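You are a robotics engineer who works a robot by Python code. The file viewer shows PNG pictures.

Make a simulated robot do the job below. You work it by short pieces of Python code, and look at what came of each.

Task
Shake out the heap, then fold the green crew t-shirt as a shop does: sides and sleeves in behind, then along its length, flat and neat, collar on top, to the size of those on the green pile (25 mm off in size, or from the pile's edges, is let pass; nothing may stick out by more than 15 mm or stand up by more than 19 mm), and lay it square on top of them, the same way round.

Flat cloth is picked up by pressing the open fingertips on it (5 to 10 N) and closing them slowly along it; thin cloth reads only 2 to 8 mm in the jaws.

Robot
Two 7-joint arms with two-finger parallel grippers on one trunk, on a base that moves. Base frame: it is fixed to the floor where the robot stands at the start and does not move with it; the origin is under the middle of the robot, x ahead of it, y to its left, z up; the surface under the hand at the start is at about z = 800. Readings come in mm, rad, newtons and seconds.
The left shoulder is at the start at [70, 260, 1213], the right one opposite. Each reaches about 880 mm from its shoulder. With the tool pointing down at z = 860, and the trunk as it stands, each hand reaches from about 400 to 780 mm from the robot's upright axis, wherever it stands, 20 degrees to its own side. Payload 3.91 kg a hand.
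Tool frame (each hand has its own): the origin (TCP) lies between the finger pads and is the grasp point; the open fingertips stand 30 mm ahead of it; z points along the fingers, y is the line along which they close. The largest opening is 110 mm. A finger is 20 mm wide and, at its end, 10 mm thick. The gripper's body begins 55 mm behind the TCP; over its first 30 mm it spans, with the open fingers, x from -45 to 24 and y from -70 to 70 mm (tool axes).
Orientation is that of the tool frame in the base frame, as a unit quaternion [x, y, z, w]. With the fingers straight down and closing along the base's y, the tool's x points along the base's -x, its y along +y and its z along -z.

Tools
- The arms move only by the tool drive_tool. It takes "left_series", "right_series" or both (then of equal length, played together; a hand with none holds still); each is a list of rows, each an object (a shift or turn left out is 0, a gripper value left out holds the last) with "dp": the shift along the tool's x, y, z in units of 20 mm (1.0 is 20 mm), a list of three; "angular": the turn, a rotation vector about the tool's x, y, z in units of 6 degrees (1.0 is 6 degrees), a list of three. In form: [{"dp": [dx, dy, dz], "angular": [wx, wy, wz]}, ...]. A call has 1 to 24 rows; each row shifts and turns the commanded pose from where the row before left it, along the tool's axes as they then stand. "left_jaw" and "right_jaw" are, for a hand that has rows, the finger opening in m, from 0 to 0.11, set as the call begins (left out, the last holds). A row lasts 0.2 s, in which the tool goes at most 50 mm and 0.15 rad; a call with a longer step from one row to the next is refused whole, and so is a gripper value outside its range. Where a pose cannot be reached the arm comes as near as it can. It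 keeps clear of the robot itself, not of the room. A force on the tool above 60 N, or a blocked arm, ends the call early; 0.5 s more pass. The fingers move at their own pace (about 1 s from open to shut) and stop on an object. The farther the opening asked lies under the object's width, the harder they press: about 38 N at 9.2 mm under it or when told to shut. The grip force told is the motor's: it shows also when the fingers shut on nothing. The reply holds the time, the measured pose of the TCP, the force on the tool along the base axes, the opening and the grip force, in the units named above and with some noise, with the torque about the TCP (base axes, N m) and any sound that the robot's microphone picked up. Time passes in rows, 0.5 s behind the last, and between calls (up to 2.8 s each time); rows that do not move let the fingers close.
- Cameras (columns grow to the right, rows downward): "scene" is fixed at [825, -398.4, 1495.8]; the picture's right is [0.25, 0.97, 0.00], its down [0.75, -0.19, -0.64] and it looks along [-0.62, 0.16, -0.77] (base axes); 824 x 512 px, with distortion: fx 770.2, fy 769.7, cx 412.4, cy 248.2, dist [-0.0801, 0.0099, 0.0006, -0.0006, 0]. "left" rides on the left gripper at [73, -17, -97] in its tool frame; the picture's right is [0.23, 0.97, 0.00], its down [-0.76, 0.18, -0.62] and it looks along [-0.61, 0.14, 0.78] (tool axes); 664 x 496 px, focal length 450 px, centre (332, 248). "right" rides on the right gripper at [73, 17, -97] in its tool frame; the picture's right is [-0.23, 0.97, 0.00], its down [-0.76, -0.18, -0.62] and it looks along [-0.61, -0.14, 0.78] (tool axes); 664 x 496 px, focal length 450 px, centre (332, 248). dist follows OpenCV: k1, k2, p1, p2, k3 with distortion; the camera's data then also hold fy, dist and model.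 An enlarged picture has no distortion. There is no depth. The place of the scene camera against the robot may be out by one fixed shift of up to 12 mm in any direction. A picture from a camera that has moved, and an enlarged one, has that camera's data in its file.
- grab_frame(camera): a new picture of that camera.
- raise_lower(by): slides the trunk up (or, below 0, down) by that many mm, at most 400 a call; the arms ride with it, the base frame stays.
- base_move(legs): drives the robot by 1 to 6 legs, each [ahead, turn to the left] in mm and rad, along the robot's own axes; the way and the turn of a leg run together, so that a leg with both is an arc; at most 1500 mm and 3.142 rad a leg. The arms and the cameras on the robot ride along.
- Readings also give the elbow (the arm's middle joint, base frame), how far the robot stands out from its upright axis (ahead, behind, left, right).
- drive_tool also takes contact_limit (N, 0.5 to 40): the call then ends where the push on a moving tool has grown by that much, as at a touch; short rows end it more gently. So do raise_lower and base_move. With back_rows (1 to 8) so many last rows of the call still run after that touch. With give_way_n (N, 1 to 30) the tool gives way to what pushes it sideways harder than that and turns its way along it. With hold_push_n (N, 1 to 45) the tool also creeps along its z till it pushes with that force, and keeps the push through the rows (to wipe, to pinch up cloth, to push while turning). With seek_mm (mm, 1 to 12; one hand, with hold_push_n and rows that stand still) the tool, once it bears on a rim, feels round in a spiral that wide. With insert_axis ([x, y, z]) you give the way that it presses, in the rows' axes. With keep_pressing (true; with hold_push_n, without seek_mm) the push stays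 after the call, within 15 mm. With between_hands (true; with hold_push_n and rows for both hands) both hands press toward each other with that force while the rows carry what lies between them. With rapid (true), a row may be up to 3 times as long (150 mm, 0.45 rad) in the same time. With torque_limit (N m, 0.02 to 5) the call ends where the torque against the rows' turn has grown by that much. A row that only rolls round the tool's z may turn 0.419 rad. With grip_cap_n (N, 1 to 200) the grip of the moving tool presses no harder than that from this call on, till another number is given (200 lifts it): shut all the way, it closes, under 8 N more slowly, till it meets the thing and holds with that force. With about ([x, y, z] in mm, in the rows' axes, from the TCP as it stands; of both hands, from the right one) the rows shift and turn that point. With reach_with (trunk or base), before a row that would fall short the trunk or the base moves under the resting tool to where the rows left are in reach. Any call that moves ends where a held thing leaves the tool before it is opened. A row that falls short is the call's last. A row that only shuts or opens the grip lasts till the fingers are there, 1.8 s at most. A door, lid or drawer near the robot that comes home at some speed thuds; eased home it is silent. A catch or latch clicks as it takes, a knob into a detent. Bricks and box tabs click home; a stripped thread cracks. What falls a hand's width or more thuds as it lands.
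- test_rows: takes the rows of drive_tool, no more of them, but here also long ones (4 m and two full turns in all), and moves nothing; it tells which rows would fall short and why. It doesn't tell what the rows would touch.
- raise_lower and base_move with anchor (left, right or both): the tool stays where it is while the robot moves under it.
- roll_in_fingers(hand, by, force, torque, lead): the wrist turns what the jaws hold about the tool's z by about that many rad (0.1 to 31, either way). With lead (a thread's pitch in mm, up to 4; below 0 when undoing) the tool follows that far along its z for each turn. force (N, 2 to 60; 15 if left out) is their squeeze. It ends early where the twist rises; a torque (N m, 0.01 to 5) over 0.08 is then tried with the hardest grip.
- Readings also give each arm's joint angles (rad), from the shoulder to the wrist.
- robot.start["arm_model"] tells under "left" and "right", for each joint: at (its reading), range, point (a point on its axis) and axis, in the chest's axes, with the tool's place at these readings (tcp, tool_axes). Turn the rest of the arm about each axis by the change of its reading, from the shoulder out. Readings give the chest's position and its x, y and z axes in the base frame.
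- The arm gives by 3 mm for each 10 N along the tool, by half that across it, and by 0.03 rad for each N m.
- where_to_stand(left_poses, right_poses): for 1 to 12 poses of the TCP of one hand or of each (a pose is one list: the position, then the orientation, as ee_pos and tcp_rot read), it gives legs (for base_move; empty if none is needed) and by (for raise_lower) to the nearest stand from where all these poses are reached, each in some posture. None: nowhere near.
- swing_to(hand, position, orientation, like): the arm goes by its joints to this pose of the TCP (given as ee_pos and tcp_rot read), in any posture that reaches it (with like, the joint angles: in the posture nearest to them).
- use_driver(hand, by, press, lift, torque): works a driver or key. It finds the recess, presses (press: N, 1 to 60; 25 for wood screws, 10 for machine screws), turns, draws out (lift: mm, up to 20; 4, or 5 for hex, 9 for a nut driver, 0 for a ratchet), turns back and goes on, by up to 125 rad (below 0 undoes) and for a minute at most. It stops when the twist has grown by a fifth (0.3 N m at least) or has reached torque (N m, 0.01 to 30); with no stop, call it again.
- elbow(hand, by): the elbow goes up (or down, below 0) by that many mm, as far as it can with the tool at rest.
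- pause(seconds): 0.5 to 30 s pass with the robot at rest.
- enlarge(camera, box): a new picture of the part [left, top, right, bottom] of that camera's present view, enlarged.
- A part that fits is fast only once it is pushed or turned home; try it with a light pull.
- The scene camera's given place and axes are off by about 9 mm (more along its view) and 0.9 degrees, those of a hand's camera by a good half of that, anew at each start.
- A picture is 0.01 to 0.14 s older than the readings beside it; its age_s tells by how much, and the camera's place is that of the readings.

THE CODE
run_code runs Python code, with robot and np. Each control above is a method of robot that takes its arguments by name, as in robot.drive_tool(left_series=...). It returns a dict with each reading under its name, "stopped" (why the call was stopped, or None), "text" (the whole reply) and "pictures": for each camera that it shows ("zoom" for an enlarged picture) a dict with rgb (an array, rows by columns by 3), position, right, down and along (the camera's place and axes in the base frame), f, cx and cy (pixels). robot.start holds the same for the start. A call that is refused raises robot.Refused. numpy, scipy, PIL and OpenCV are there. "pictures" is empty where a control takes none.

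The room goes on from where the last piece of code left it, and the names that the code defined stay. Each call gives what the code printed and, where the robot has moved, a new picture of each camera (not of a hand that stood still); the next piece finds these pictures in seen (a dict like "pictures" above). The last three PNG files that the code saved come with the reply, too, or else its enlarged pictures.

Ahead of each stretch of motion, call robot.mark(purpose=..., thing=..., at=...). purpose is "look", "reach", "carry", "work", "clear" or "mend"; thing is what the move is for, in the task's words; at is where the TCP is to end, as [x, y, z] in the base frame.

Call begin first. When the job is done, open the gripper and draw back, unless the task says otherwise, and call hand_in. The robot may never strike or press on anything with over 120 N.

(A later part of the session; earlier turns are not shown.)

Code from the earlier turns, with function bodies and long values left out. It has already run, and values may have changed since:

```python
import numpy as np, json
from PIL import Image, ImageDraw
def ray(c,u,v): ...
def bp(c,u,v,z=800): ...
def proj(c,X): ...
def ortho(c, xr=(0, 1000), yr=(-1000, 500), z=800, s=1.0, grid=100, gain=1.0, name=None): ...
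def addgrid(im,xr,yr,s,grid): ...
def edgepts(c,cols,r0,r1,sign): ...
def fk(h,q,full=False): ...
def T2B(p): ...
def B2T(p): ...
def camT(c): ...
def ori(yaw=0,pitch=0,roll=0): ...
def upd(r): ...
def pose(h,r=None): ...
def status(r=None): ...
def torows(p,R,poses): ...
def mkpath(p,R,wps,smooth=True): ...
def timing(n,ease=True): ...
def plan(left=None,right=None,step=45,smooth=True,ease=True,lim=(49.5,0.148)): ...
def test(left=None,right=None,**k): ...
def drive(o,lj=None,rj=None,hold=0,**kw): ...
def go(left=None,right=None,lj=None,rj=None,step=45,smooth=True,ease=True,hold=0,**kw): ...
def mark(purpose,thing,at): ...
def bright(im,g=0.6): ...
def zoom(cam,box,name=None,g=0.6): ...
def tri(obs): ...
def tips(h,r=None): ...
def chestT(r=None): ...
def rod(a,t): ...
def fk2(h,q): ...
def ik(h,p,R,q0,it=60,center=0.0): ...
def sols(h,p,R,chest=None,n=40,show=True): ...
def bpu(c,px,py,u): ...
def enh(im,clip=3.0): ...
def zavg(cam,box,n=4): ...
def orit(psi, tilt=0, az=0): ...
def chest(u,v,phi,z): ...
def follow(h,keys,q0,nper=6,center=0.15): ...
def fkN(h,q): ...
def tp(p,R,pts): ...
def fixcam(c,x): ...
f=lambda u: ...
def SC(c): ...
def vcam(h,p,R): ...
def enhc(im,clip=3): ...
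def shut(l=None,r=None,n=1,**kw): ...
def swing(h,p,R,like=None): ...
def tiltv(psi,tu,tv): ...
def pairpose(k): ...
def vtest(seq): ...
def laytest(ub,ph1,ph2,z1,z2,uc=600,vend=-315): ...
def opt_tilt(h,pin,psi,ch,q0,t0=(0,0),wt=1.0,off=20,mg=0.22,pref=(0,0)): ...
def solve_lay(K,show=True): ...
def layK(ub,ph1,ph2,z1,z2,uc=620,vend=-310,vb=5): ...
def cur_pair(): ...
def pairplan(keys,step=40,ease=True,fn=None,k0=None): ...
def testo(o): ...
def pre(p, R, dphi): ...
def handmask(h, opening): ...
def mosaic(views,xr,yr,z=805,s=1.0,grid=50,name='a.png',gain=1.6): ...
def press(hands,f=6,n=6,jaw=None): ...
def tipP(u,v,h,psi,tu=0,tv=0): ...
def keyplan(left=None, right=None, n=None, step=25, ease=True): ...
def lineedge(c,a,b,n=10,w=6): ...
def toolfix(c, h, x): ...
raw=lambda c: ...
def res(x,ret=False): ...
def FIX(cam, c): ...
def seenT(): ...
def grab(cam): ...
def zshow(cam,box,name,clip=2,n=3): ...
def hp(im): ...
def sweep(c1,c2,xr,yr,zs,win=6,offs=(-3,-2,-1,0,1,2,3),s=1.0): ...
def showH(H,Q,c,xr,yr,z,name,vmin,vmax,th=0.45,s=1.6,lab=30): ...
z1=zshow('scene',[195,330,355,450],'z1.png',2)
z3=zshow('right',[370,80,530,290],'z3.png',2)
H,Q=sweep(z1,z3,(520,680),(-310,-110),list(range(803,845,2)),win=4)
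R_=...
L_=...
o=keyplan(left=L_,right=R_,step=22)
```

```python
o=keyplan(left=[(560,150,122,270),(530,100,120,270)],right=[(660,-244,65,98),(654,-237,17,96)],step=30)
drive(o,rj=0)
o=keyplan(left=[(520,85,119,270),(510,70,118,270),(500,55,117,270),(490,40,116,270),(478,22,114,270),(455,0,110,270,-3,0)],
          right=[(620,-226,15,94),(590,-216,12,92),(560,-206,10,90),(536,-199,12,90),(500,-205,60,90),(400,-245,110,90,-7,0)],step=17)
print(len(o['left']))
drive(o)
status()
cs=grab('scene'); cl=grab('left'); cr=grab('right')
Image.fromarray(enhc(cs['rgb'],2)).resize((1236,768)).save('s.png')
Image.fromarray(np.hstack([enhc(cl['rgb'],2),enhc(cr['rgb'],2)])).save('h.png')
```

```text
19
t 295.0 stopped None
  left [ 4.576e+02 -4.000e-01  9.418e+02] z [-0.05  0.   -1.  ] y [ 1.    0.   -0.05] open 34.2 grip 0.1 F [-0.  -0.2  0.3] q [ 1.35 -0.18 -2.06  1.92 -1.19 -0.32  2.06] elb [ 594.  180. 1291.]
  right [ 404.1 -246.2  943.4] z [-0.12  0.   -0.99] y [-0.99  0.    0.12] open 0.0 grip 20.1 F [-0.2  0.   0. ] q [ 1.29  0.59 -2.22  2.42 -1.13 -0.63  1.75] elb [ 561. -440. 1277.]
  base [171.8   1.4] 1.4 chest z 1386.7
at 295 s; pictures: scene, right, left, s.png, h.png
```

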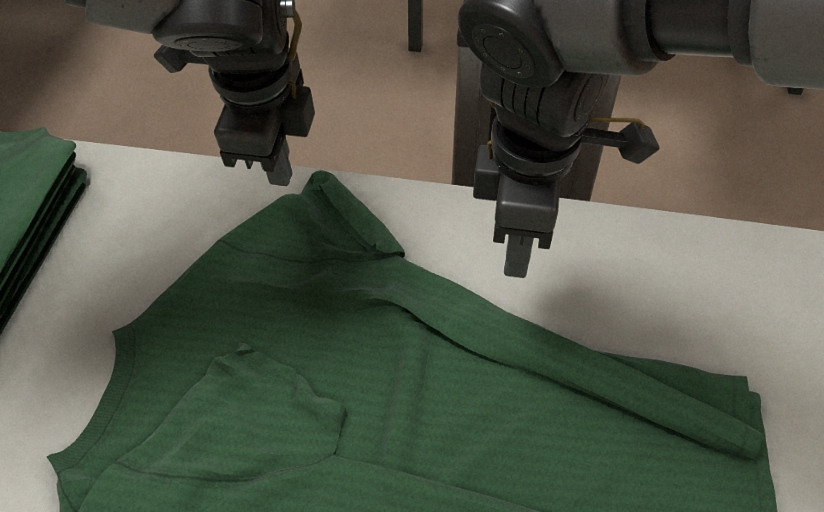

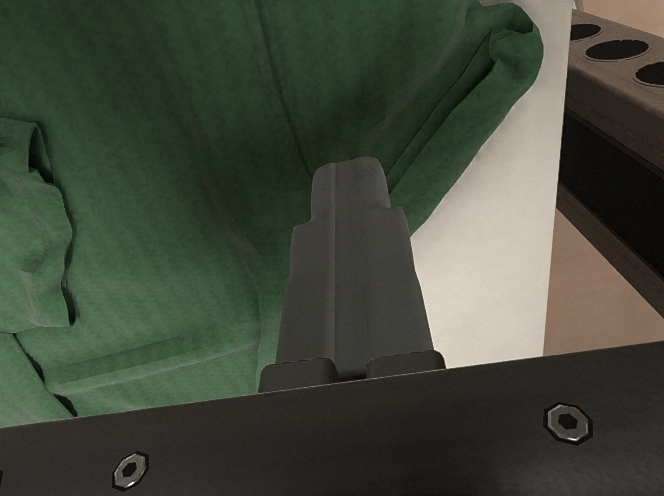

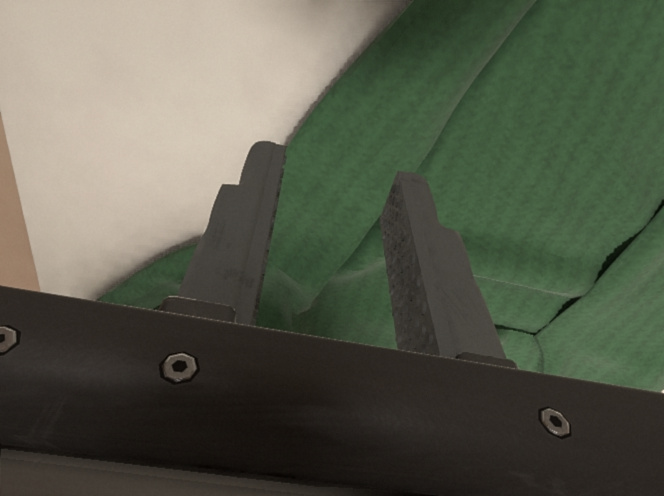

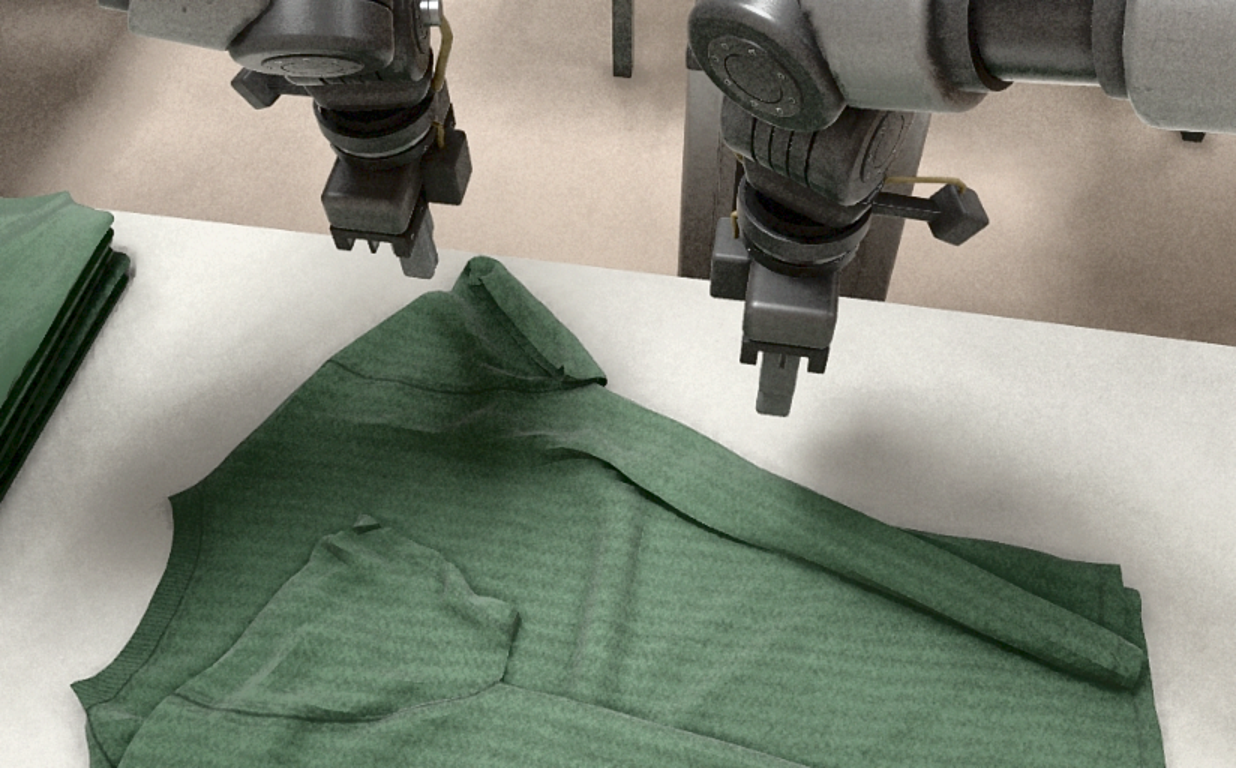

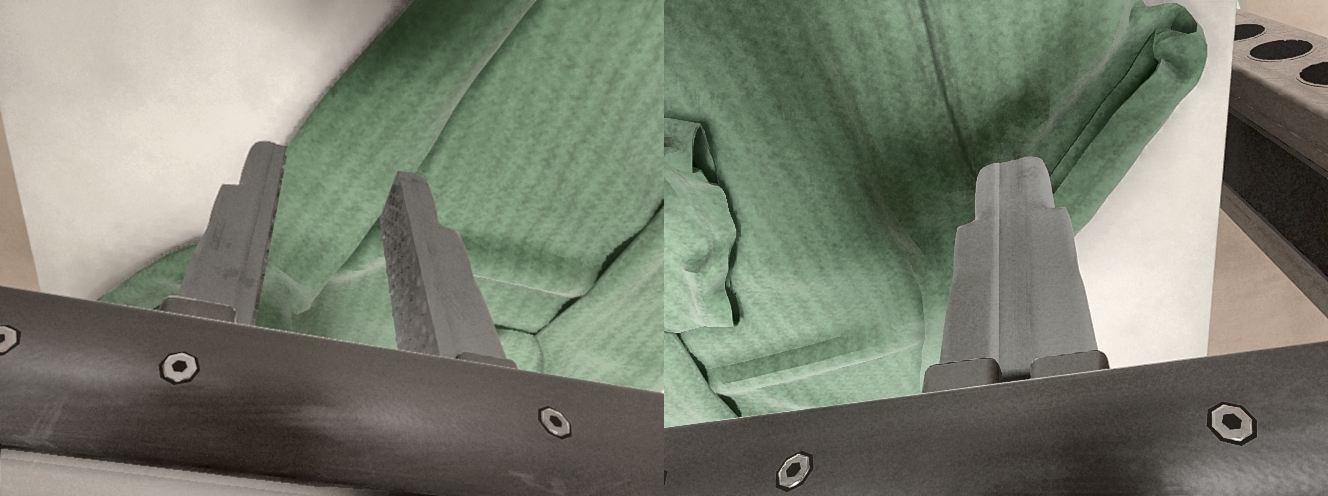

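```python
z2=zshow('scene',[260,160,430,290],'z2.png',2)
z3=zshow('right',[370,0,580,240],'z3.png',2)
H,Q=sweep(z2,z3,(260,440),(-310,-110),list(range(801,845,2)),win=4)
showH(H,Q,z3,(260,440),(-310,-110),812,'H.png',801,841,s=3.2,lab=14)
```

```text
offset 2 score 0.5 parallax 1.0
at 295 s; pictures: z2.png, z3.png, H.png
```

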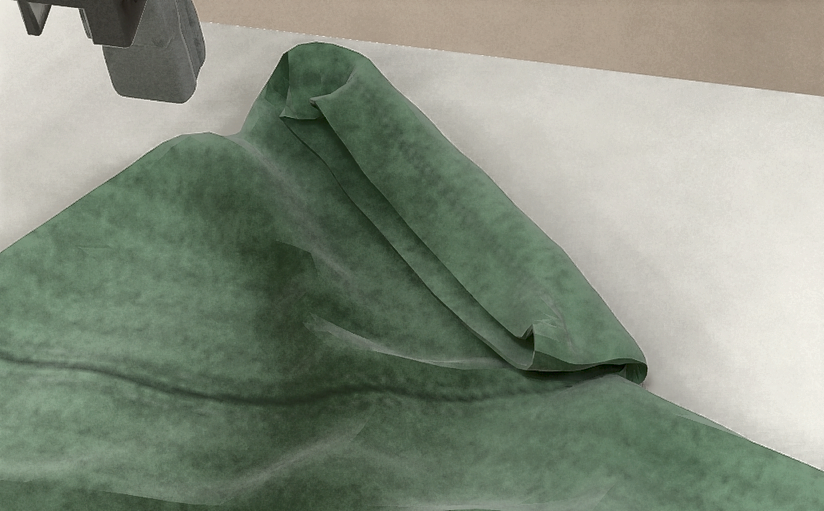

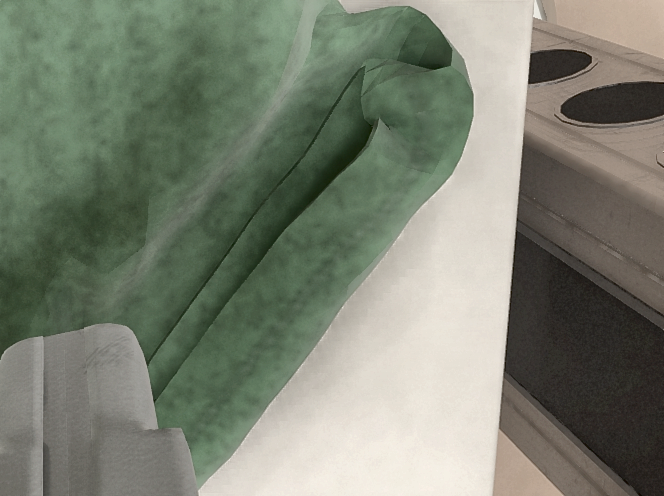

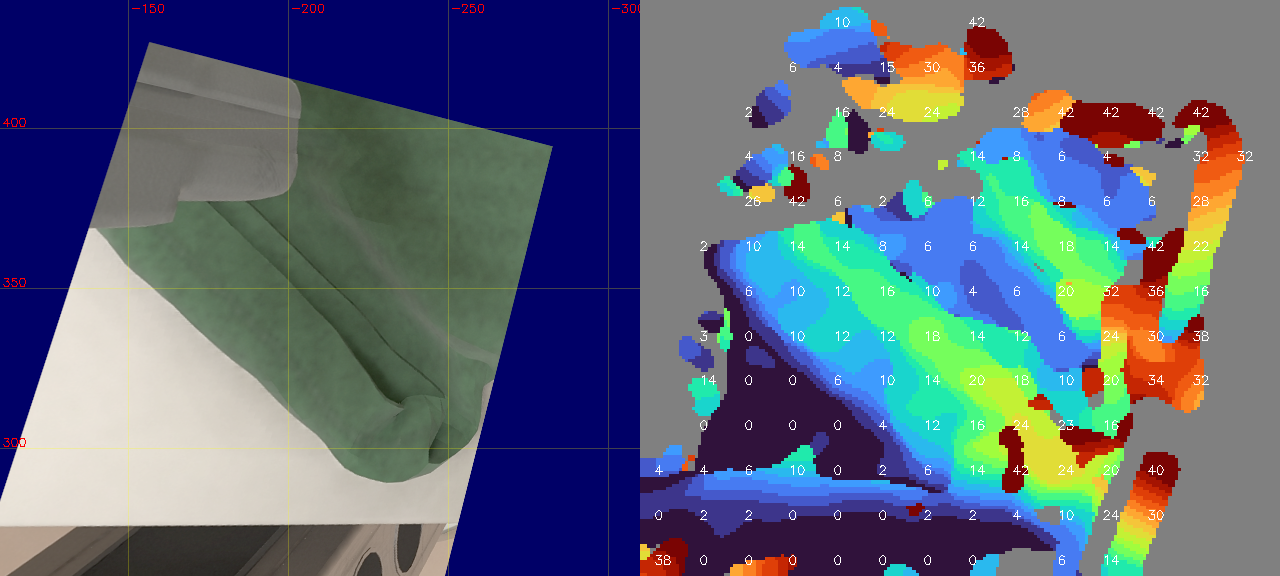

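```python
print(tri([(z2,313,101),(z3,380,118)]), tri([(z2,283,117),(z3,362,66)]), tri([(z2,290,52),(z3,451,50)]))
mosaic([(cl,'left',34),(cs,None,0)],(330,620),(-160,120),z=805,s=3,name='m.png');
for lu,lv in [(0,0),(-4,0),(-7,0),(-10,0),(0,8),(0,-8),(-4,8),(-4,-8)]:
    p=tipP(289,-238,10,90,lu,lv)
    t=robot.test_rows(right_series=torows(*pose('right'),[tipP(330,-240,70,90,lu,lv),p]))['text']; print(lu,lv,t[:150])
for lu in (0,-3):
    t=robot.test_rows(left_series=torows(*pose('left'),[tipP(435,-30,4,270,lu,0)]))['text']; print(lu,t[:150])
```

```text
(array([ 314.8, -238.4,  817.5]), [0.5, 0.5]) (array([ 315.7, -248.4,  809.5]), [0.4, 0.4]) (array([ 299.5, -249.7,  820.6]), [0.2, 0.2])
0 0 every row is in reach
-4 0 every row is in reach
-7 0 every row is in reach
-10 0 every row is in reach
0 8 every row is in reach
0 -8 every row is in reach
-4 8 every row is in reach
-4 -8 every row is in reach
0 every row is in reach
-3 every row is in reach
at 295 s; pictures: scene, m.png
```

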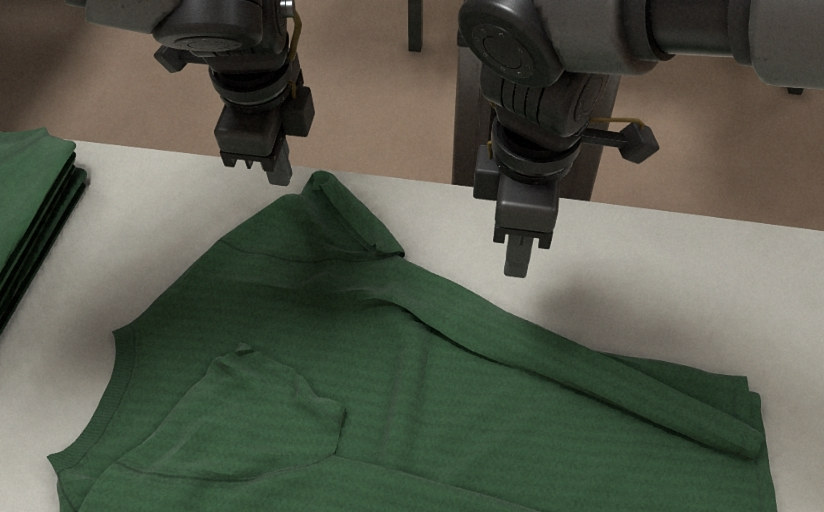

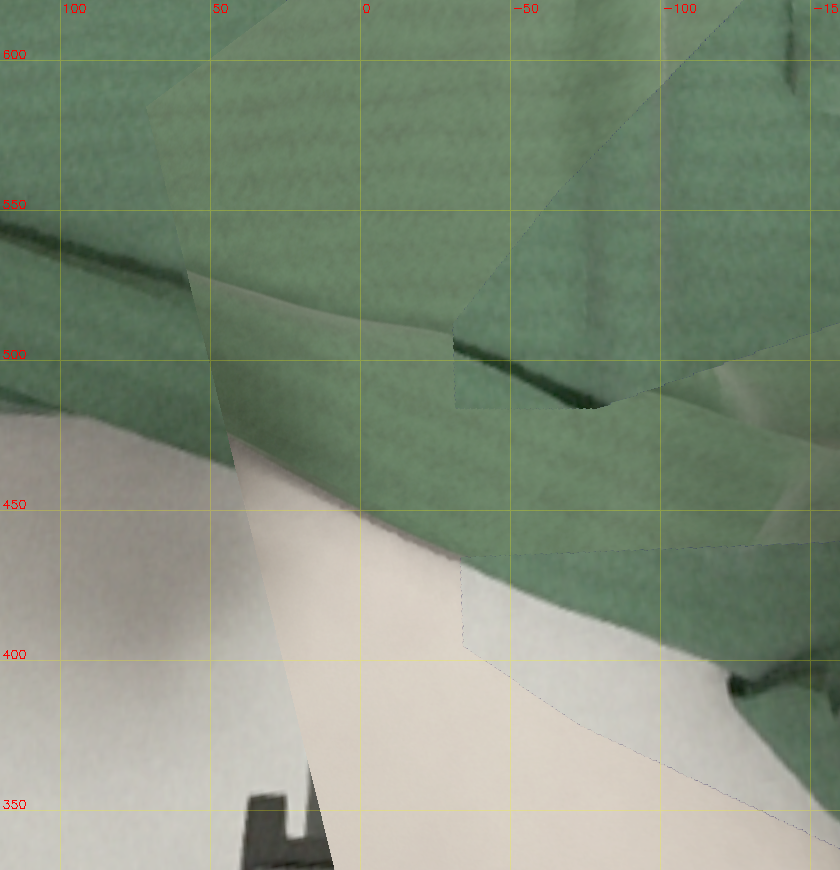

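```python
mark('reach','near sleeve and side seam of the green t-shirt',(293,-236,838))
o=keyplan(left=[(436,-34,60,270),(431,-40,30,270),(431,-40,6,270)],right=[(310,-238,70,90),(293,-236,35,90),(293,-236,6.5,90)],step=22)
if testo(o):
    drive(o,lj=32,rj=88)
    status()
    zz=zshow('right',[150,0,560,306],'z3.png',2)
```

```text
9 rows: every row is in reach
t 297.3 stopped None
  left [430.8 -39.6 838.3] z [ 0. -0. -1.] y [1. 0. 0.] open 31.2 grip 0.0 F [ 0.1 -0.5  0.1] q [ 1.04 -0.26 -2.13  1.57 -1.16 -0.51  1.84] elb [ 542.  151. 1192.]
  right [ 292.9 -236.4  837.3] z [-0. -0. -1.] y [-1. -0.  0.] open 87.8 grip 0.0 F [ 0.   0.1 -0.1] q [ 0.72  0.6  -2.16  2.22 -1.03 -1.19  1.52] elb [ 454. -442. 1130.]
  base [171.8   1.4] 1.4 chest z 1386.8
at 297 s; pictures: scene, right, left, z3.png
```

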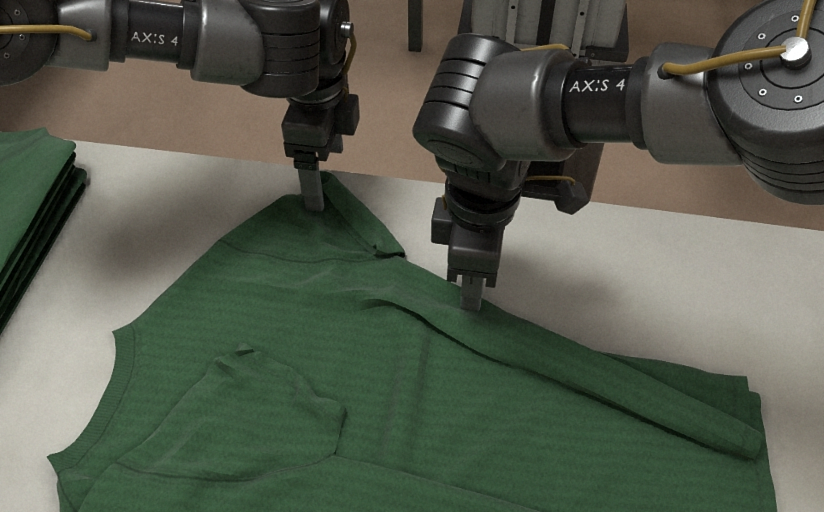

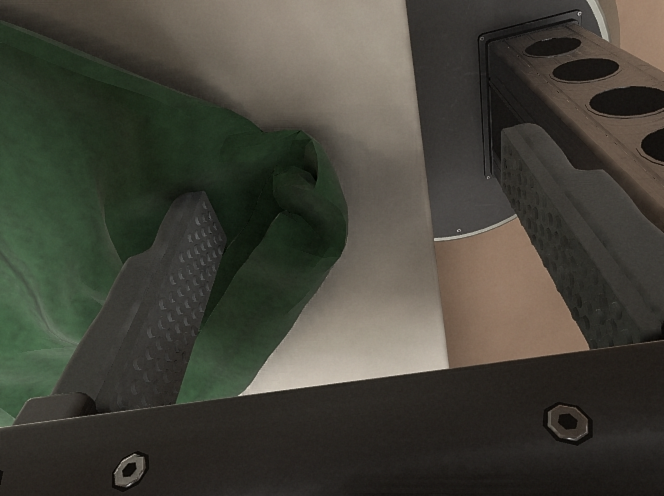

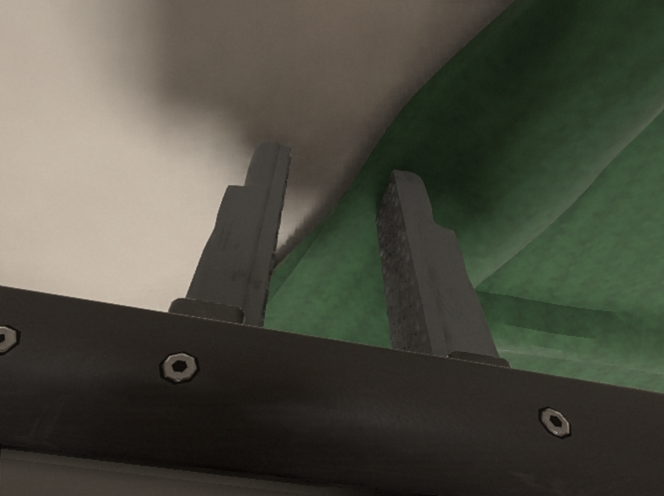

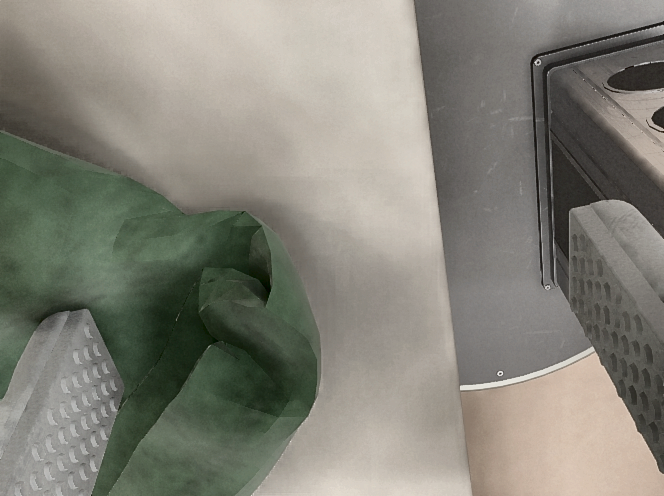

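```python
shut(r=0)
press(['left'],f=4,n=4)
press(['left'],f=4,n=6,jaw=0)
status()
zz=zshow('right',[150,0,560,306],'z3.png',2)
```

```text
t 302.1 stopped None
  left [430.1 -40.5 833.9] z [ 0. -0. -1.] y [1. 0. 0.] open 1.8 grip 37.9 F [0.5 0.2 4.1] q [ 1.03 -0.26 -2.13  1.56 -1.15 -0.51  1.83] elb [ 540.  151. 1189.]
  right [ 292.9 -236.   837.9] z [-0. -0. -1.] y [-1. -0.  0.] open 3.2 grip 37.9 F [0.5 0.3 0.7] q [ 0.72  0.6  -2.15  2.23 -1.02 -1.19  1.51] elb [ 454. -444. 1130.]
  base [171.8   1.4] 1.4 chest z 1386.7
at 302 s; pictures: scene, right, left, z3.png
```

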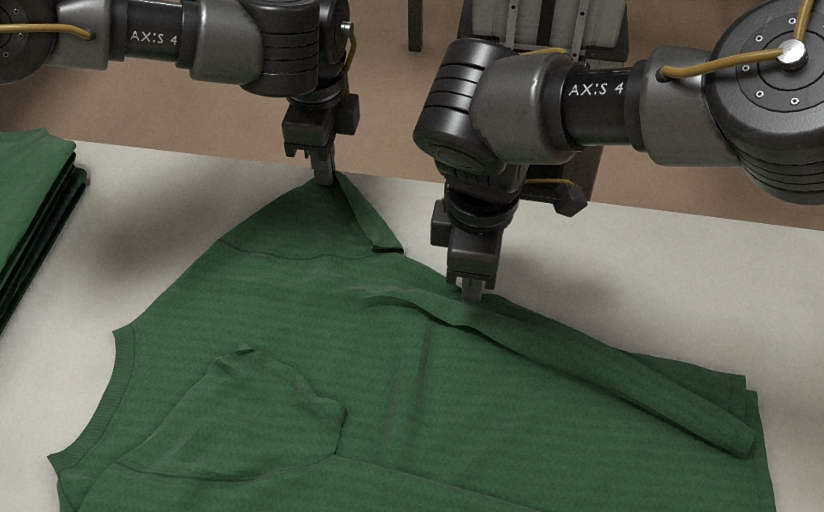

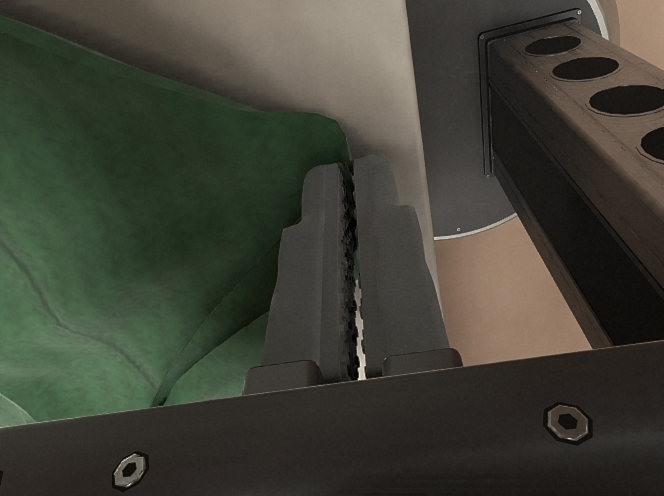

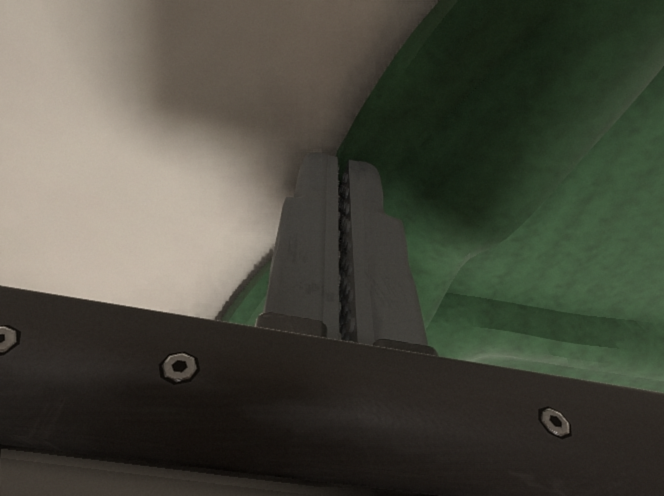

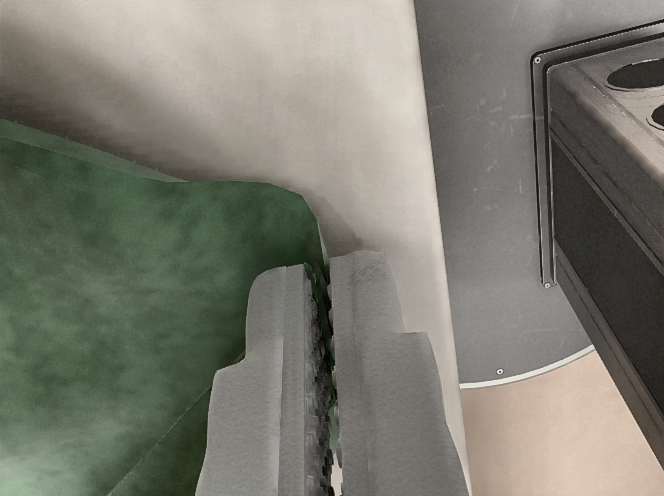

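```python
mark('work','near side and sleeve of the green t-shirt (fold in)',(680,-250,857))
o=keyplan(left=[(436,-41,22,270),(458,-43,45,270),(490,-45,60,270),(530,-47,56,270)],right=[(328,-232,60,90),(400,-230,122,90),(485,-232,156,90),(580,-240,135,90,5,0)],step=26)
if testo(o):
    drive(o)
    status()
    cs=grab('scene'); cl=grab('left'); cr=grab('right')
    Image.fromarray(enhc(cs['rgb'],2)).resize((1236,768)).save('s.png')
    Image.fromarray(np.hstack([enhc(cl['rgb'],2),enhc(cr['rgb'],2)])).save('h.png')
```

```text
14 rows: every row is in reach
t 305.6 stopped None
  left [530.2 -46.5 886.5] z [-0. -0. -1.] y [ 1.  0. -0.] open 1.8 grip 38.1 F [-0.2 -0.3  0.2] q [ 1.19 -0.2  -1.98  1.46 -1.2  -0.34  1.66] elb [ 573.  169. 1239.]
  right [ 577.1 -239.1  967.6] z [ 0.09 -0.   -1.  ] y [-1.   -0.   -0.09] open 3.2 grip 38.1 F [-0.   0.3 -0.1] q [ 1.52  0.6  -2.18  2.13 -1.02 -0.45  1.45] elb [ 576. -442. 1352.]
  base [171.8   1.4] 1.4 chest z 1386.7
at 306 s; pictures: scene, right, left, s.png, h.png
```

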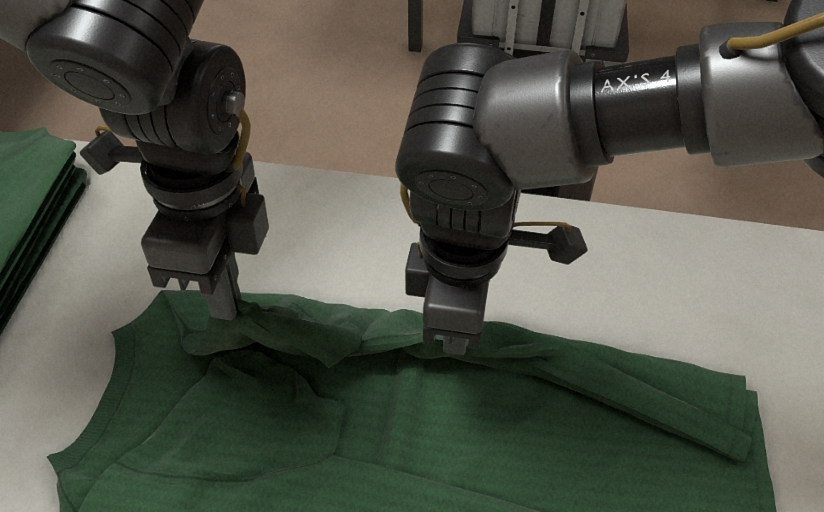

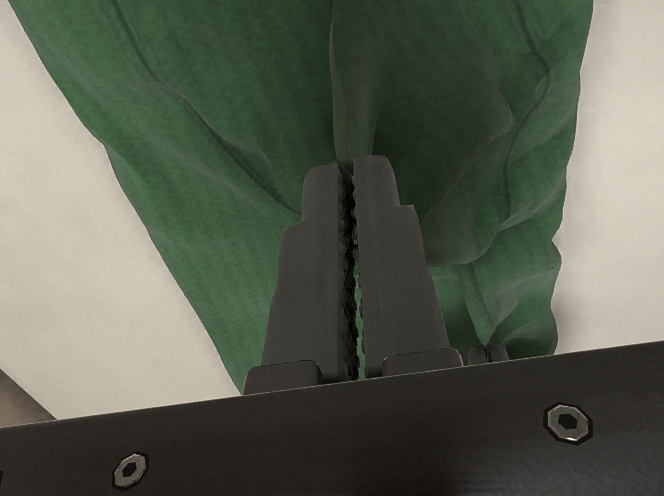

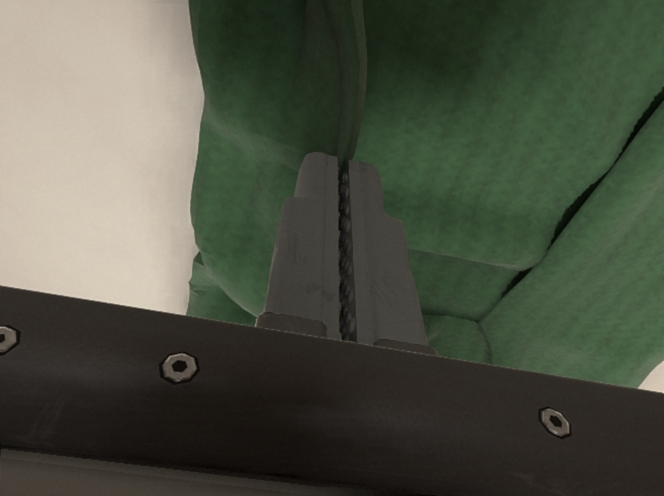

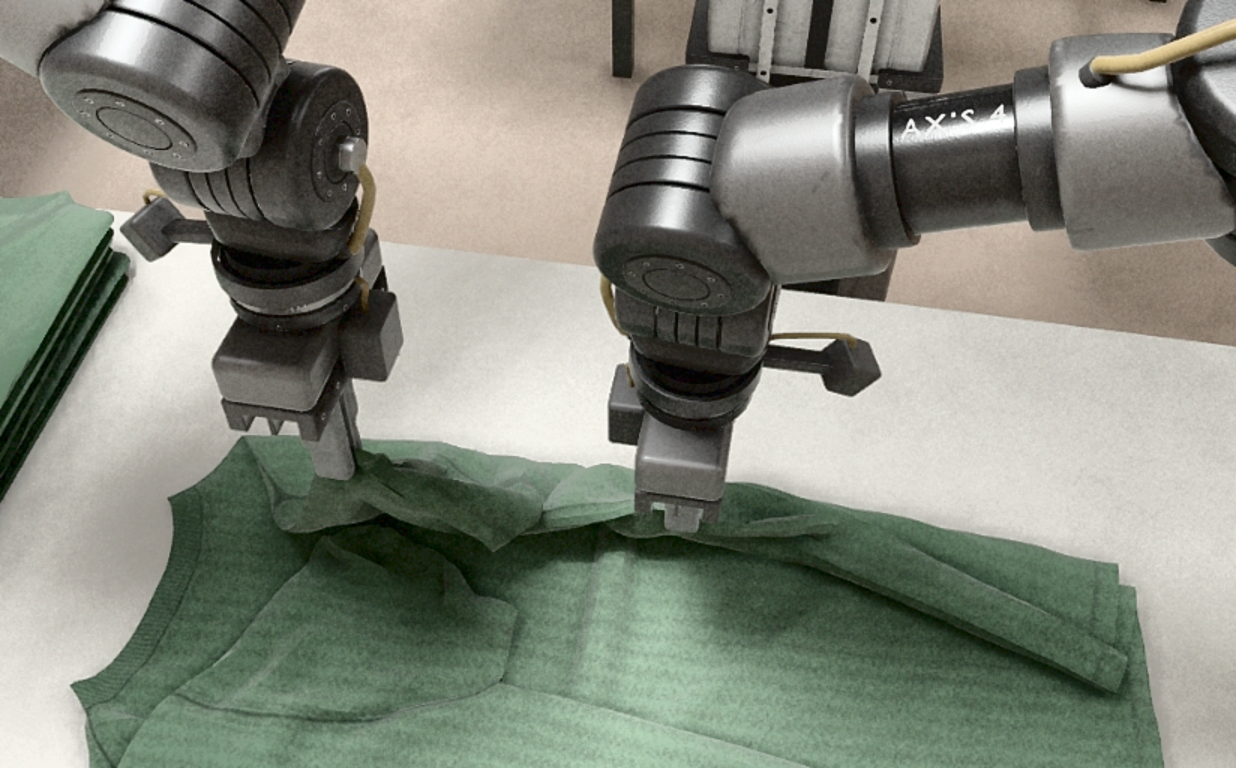

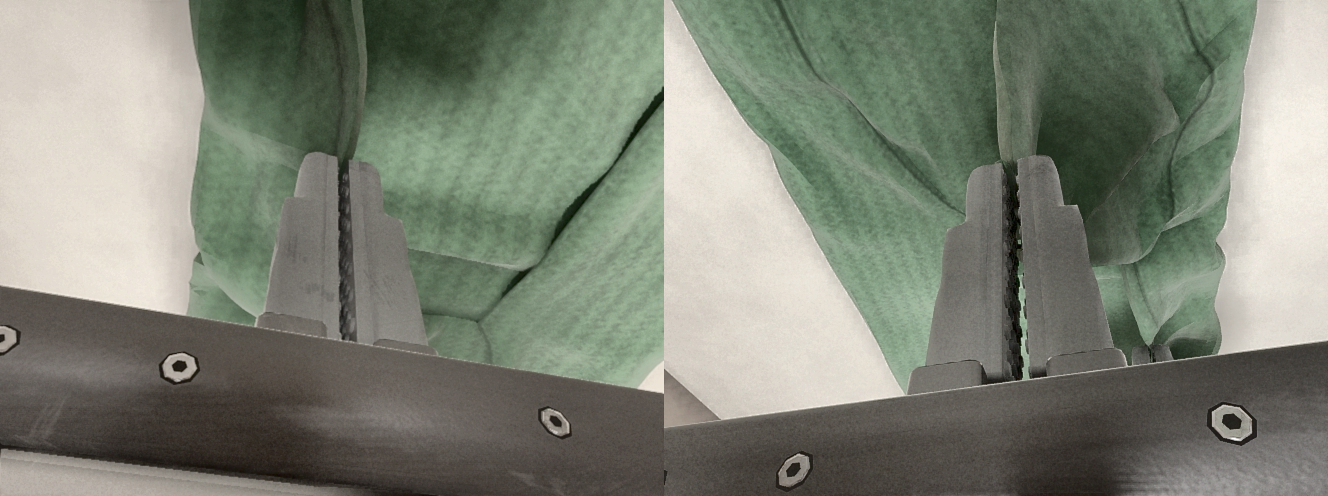

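```python
o=keyplan(left=[(552,-50,45,270),(564,-52,30,270),(568,-53,18,270)],right=[(630,-245,106,90,8,0),(662,-249,65,90,12,0),(674,-250,32,90,15,0)],step=18)
if testo(o):
    drive(o)
    status()
    cs=grab('scene'); cl=grab('left'); cr=grab('right')
    Image.fromarray(enhc(cs['rgb'],2)).resize((1236,768)).save('s.png')
    Image.fromarray(np.hstack([enhc(cl['rgb'],2),enhc(cr['rgb'],2)])).save('h.png')
    mosaic([(cs,None,0)],(400,800),(-450,300),z=812,s=1.6,name='m.png');
```

```text
9 rows: every row is in reach
t 307.8 stopped None
  left [568.3 -52.6 849.9] z [-0.    0.01 -1.  ] y [ 1.  0. -0.] open 1.8 grip 37.8 F [ 0.3 -0.1 -0.2] q [ 1.14 -0.24 -2.02  1.19 -1.11 -0.26  1.45] elb [ 561.  153. 1224.]
  right [ 666.1 -249.6  863.2] z [ 0.26 -0.   -0.97] y [-0.97  0.   -0.26] open 3.0 grip 38.2 F [-0.2  0.8  0.3] q [ 1.26  0.58 -2.12  1.67 -0.72 -0.54  1.  ] elb [ 562. -434. 1272.]
  base [171.8   1.4] 1.4 chest z 1387.1
at 308 s; pictures: scene, right, left, s.png, h.png, m.png
```

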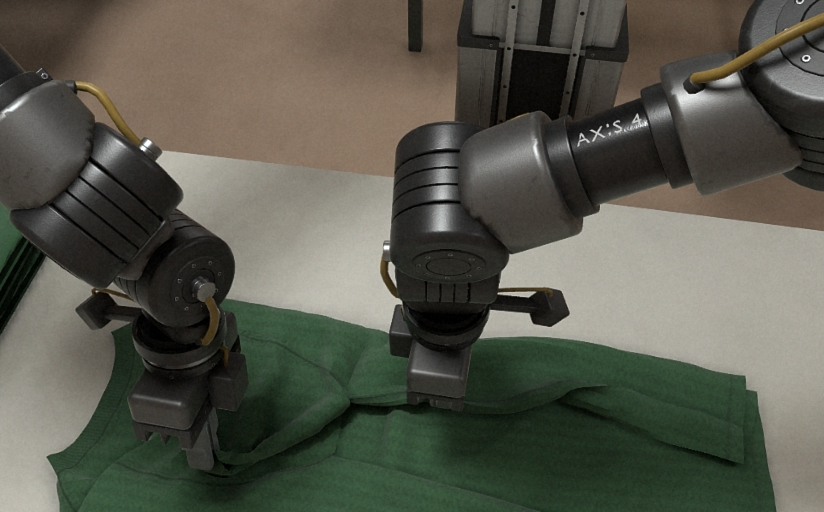

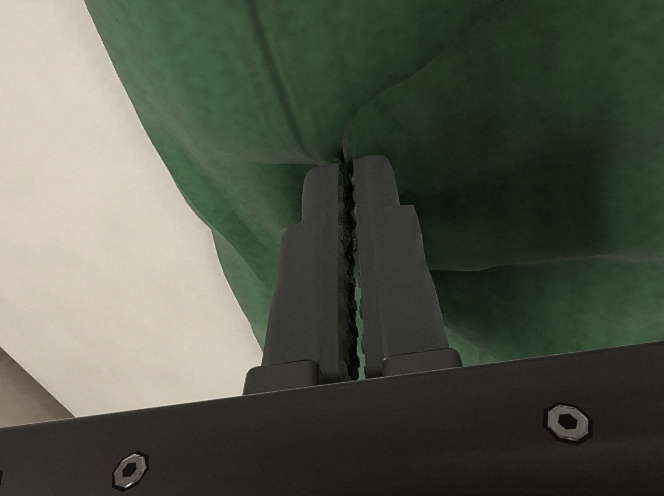

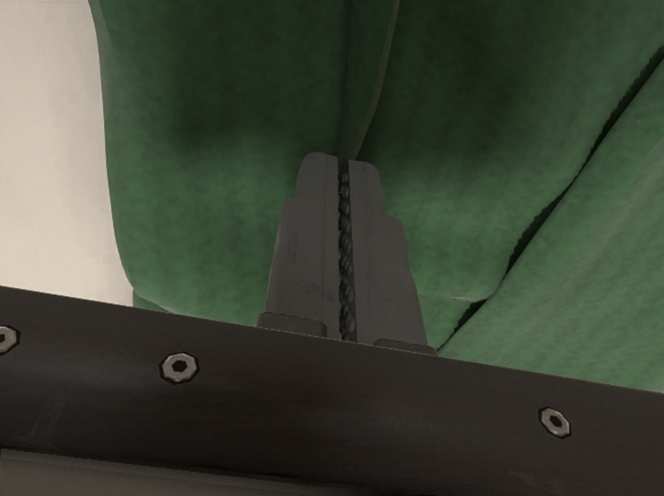

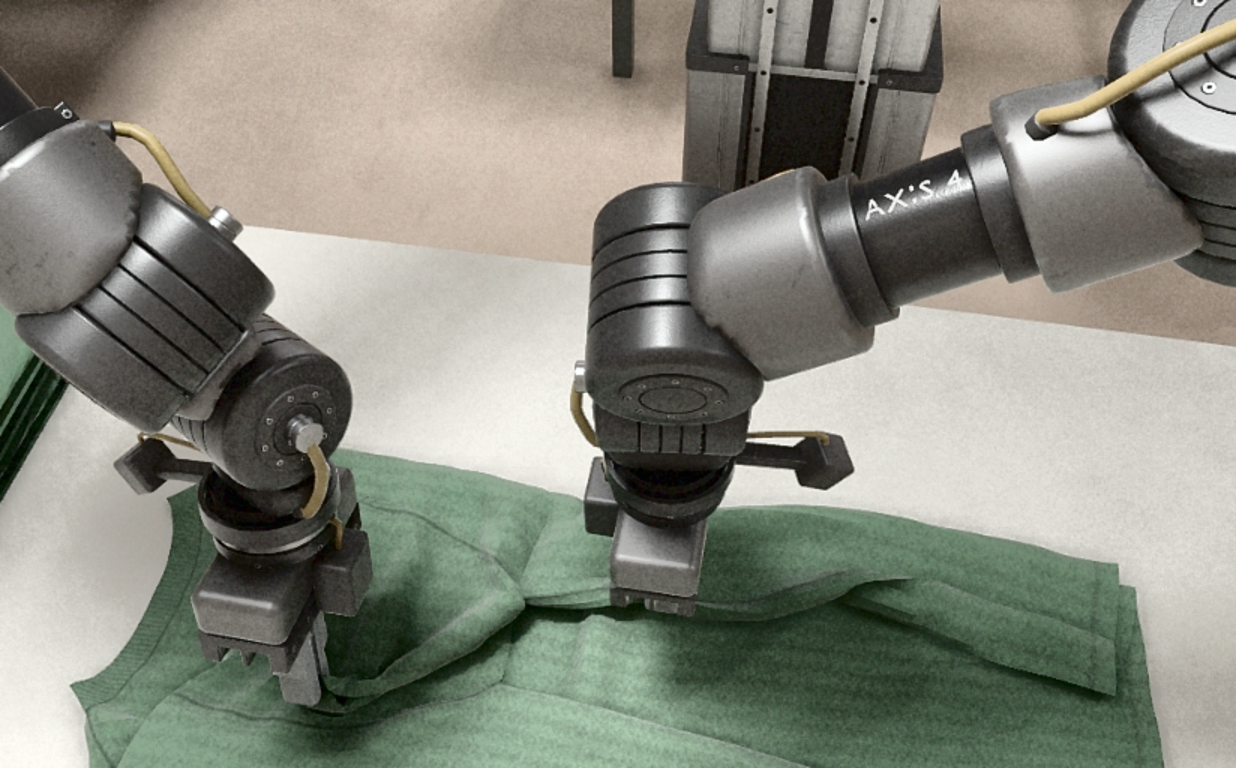

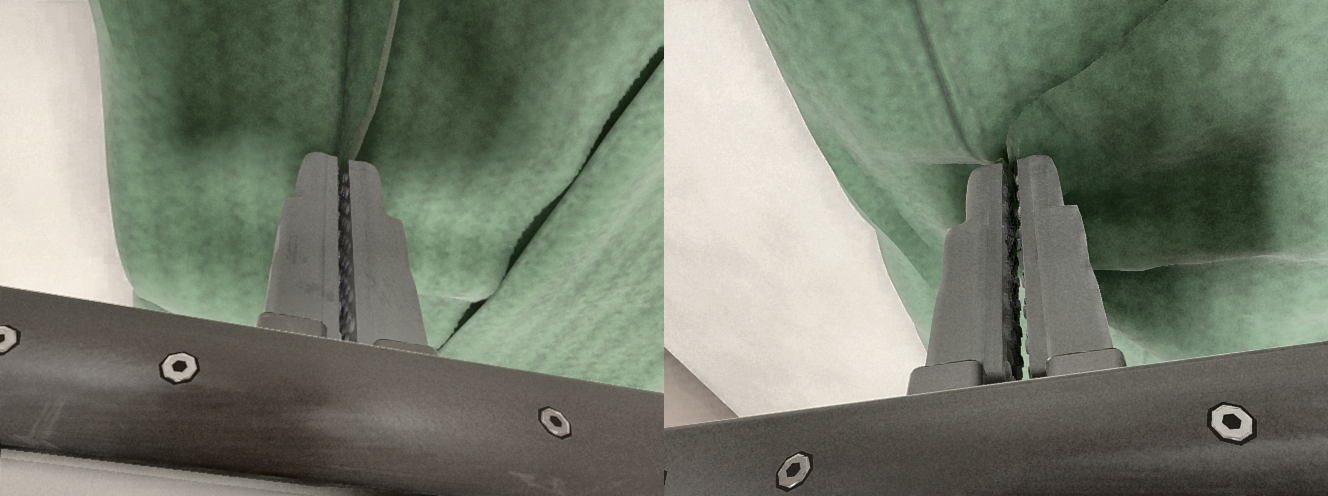

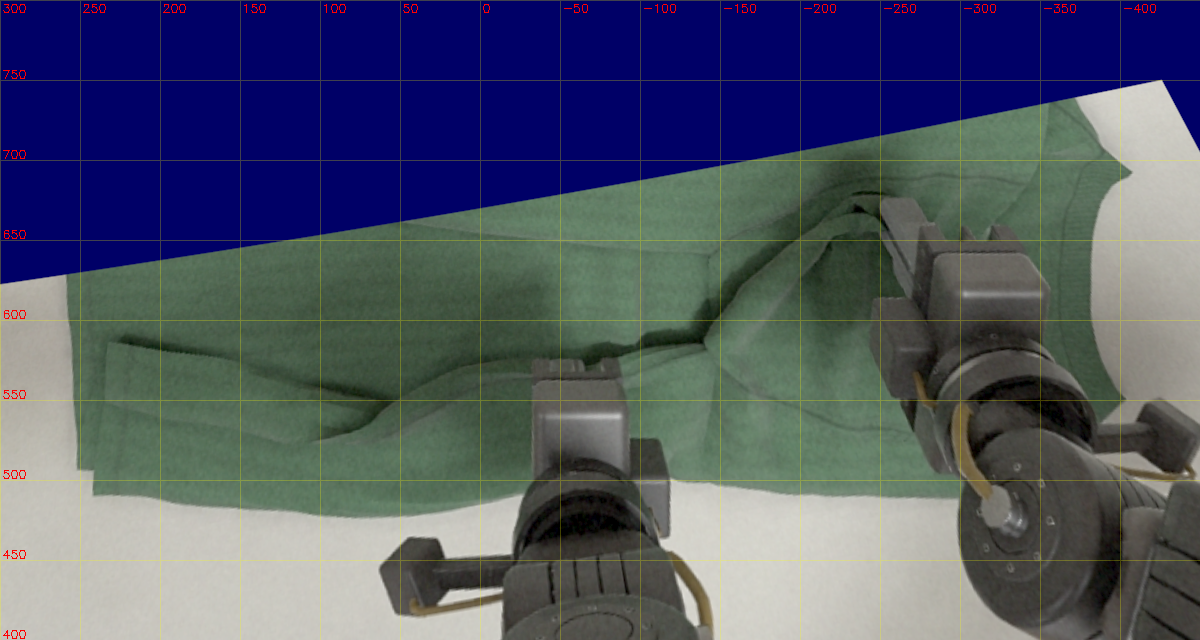

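```python
z1=zshow('scene',[190,330,400,490],'z1.png',2)
for p in [(85,0),(120,75),(160,150),(185,195),(213,232),(230,280),(265,345)]: print(p,bp(cr,*p,811).round())
print('left cam near edge')
for p in [(90,0),(103,70),(107,150),(115,230),(133,290)]: print(p,bp(cl,*p,811).round())
for p in [(660,55),(590,160),(520,250),(460,325)]: print('farflap',p,bp(cl,*p,808).round())
```

```text
(85, 0) [ 759. -312.  811.]
(120, 75) [ 760. -287.  811.]
(160, 150) [ 759. -257.  811.]
(185, 195) [ 758. -235.  811.]
(213, 232) [ 753. -215.  811.]
(230, 280) [ 757. -184.  811.]
(265, 345) [ 756. -133.  811.]
left cam near edge
(90, 0) [490. -16. 811.]
(103, 70) [492. -35. 811.]
(107, 150) [491. -61. 811.]
(115, 230) [492. -95. 811.]
(133, 290) [ 498. -125.  811.]
farflap (660, 55) [652.   7. 808.]
farflap (590, 160) [651. -28. 808.]
farflap (520, 250) [646. -69. 808.]
farflap (460, 325) [ 641. -115.  808.]
at 308 s; pictures: z1.png
```

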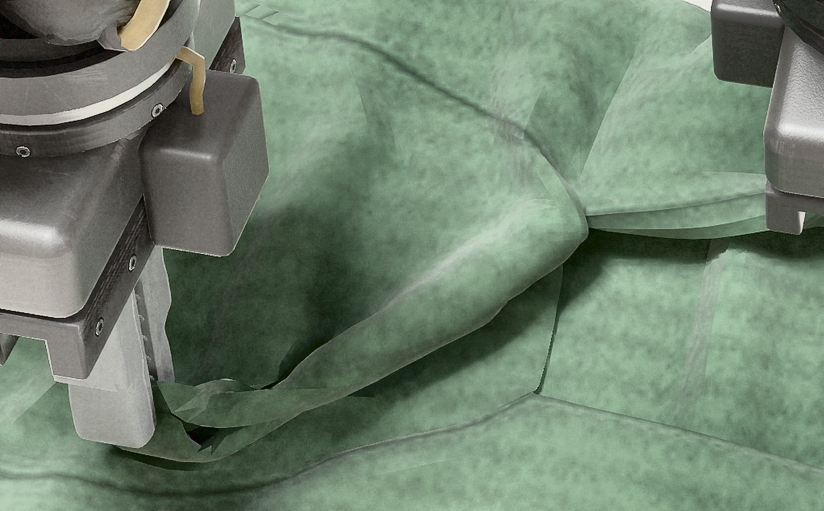

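```python
mark('mend','near sleeve of the green t-shirt (free the tucked cuff)',(655,-250,857))
o=keyplan(left=[(556,-50,48,270),(540,-48,64,270)],right=[(645,-249,88,90,12,0),(592,-247,136,90,8,0)],step=22)
if testo(o):
    drive(o)
    status()
    cs=grab('scene'); cl=grab('left'); cr=grab('right')
    z1=zshow('scene',[170,270,450,450],'z1.png',2)
    print([bp(cs,*p,811).round() for p in [(200,291),(260,293),(310,299),(380,312),(500,325),(560,335),(620,346)]])
```

```text
7 rows: every row is in reach
t 309.7 stopped None
  left [540.4 -47.8 895.9] z [-0. -0. -1.] y [ 1.  0. -0.] open 1.8 grip 37.7 F [ 0.  -0.5 -0.3] q [ 1.21 -0.2  -1.97  1.45 -1.21 -0.31  1.65] elb [ 576.  168. 1247.]
  right [ 587.  -248.   967.7] z [ 0.14  0.   -0.99] y [-0.99 -0.   -0.14] open 3.0 grip 38.1 F [-0.2  0.4  0. ] q [ 1.47  0.66 -2.1   2.12 -1.06 -0.51  1.4 ] elb [ 564. -459. 1339.]
  base [171.8   1.4] 1.4 chest z 1387.1
[array([ 484., -329.,  811.]), array([ 475., -264.,  811.]), array([ 473., -209.,  811.]), array([ 477., -133.,  811.]), array([471.,  -7., 811.]), array([473.,  56., 811.]), array([476., 117., 811.])]
at 310 s; pictures: scene, right, left, z1.png
```

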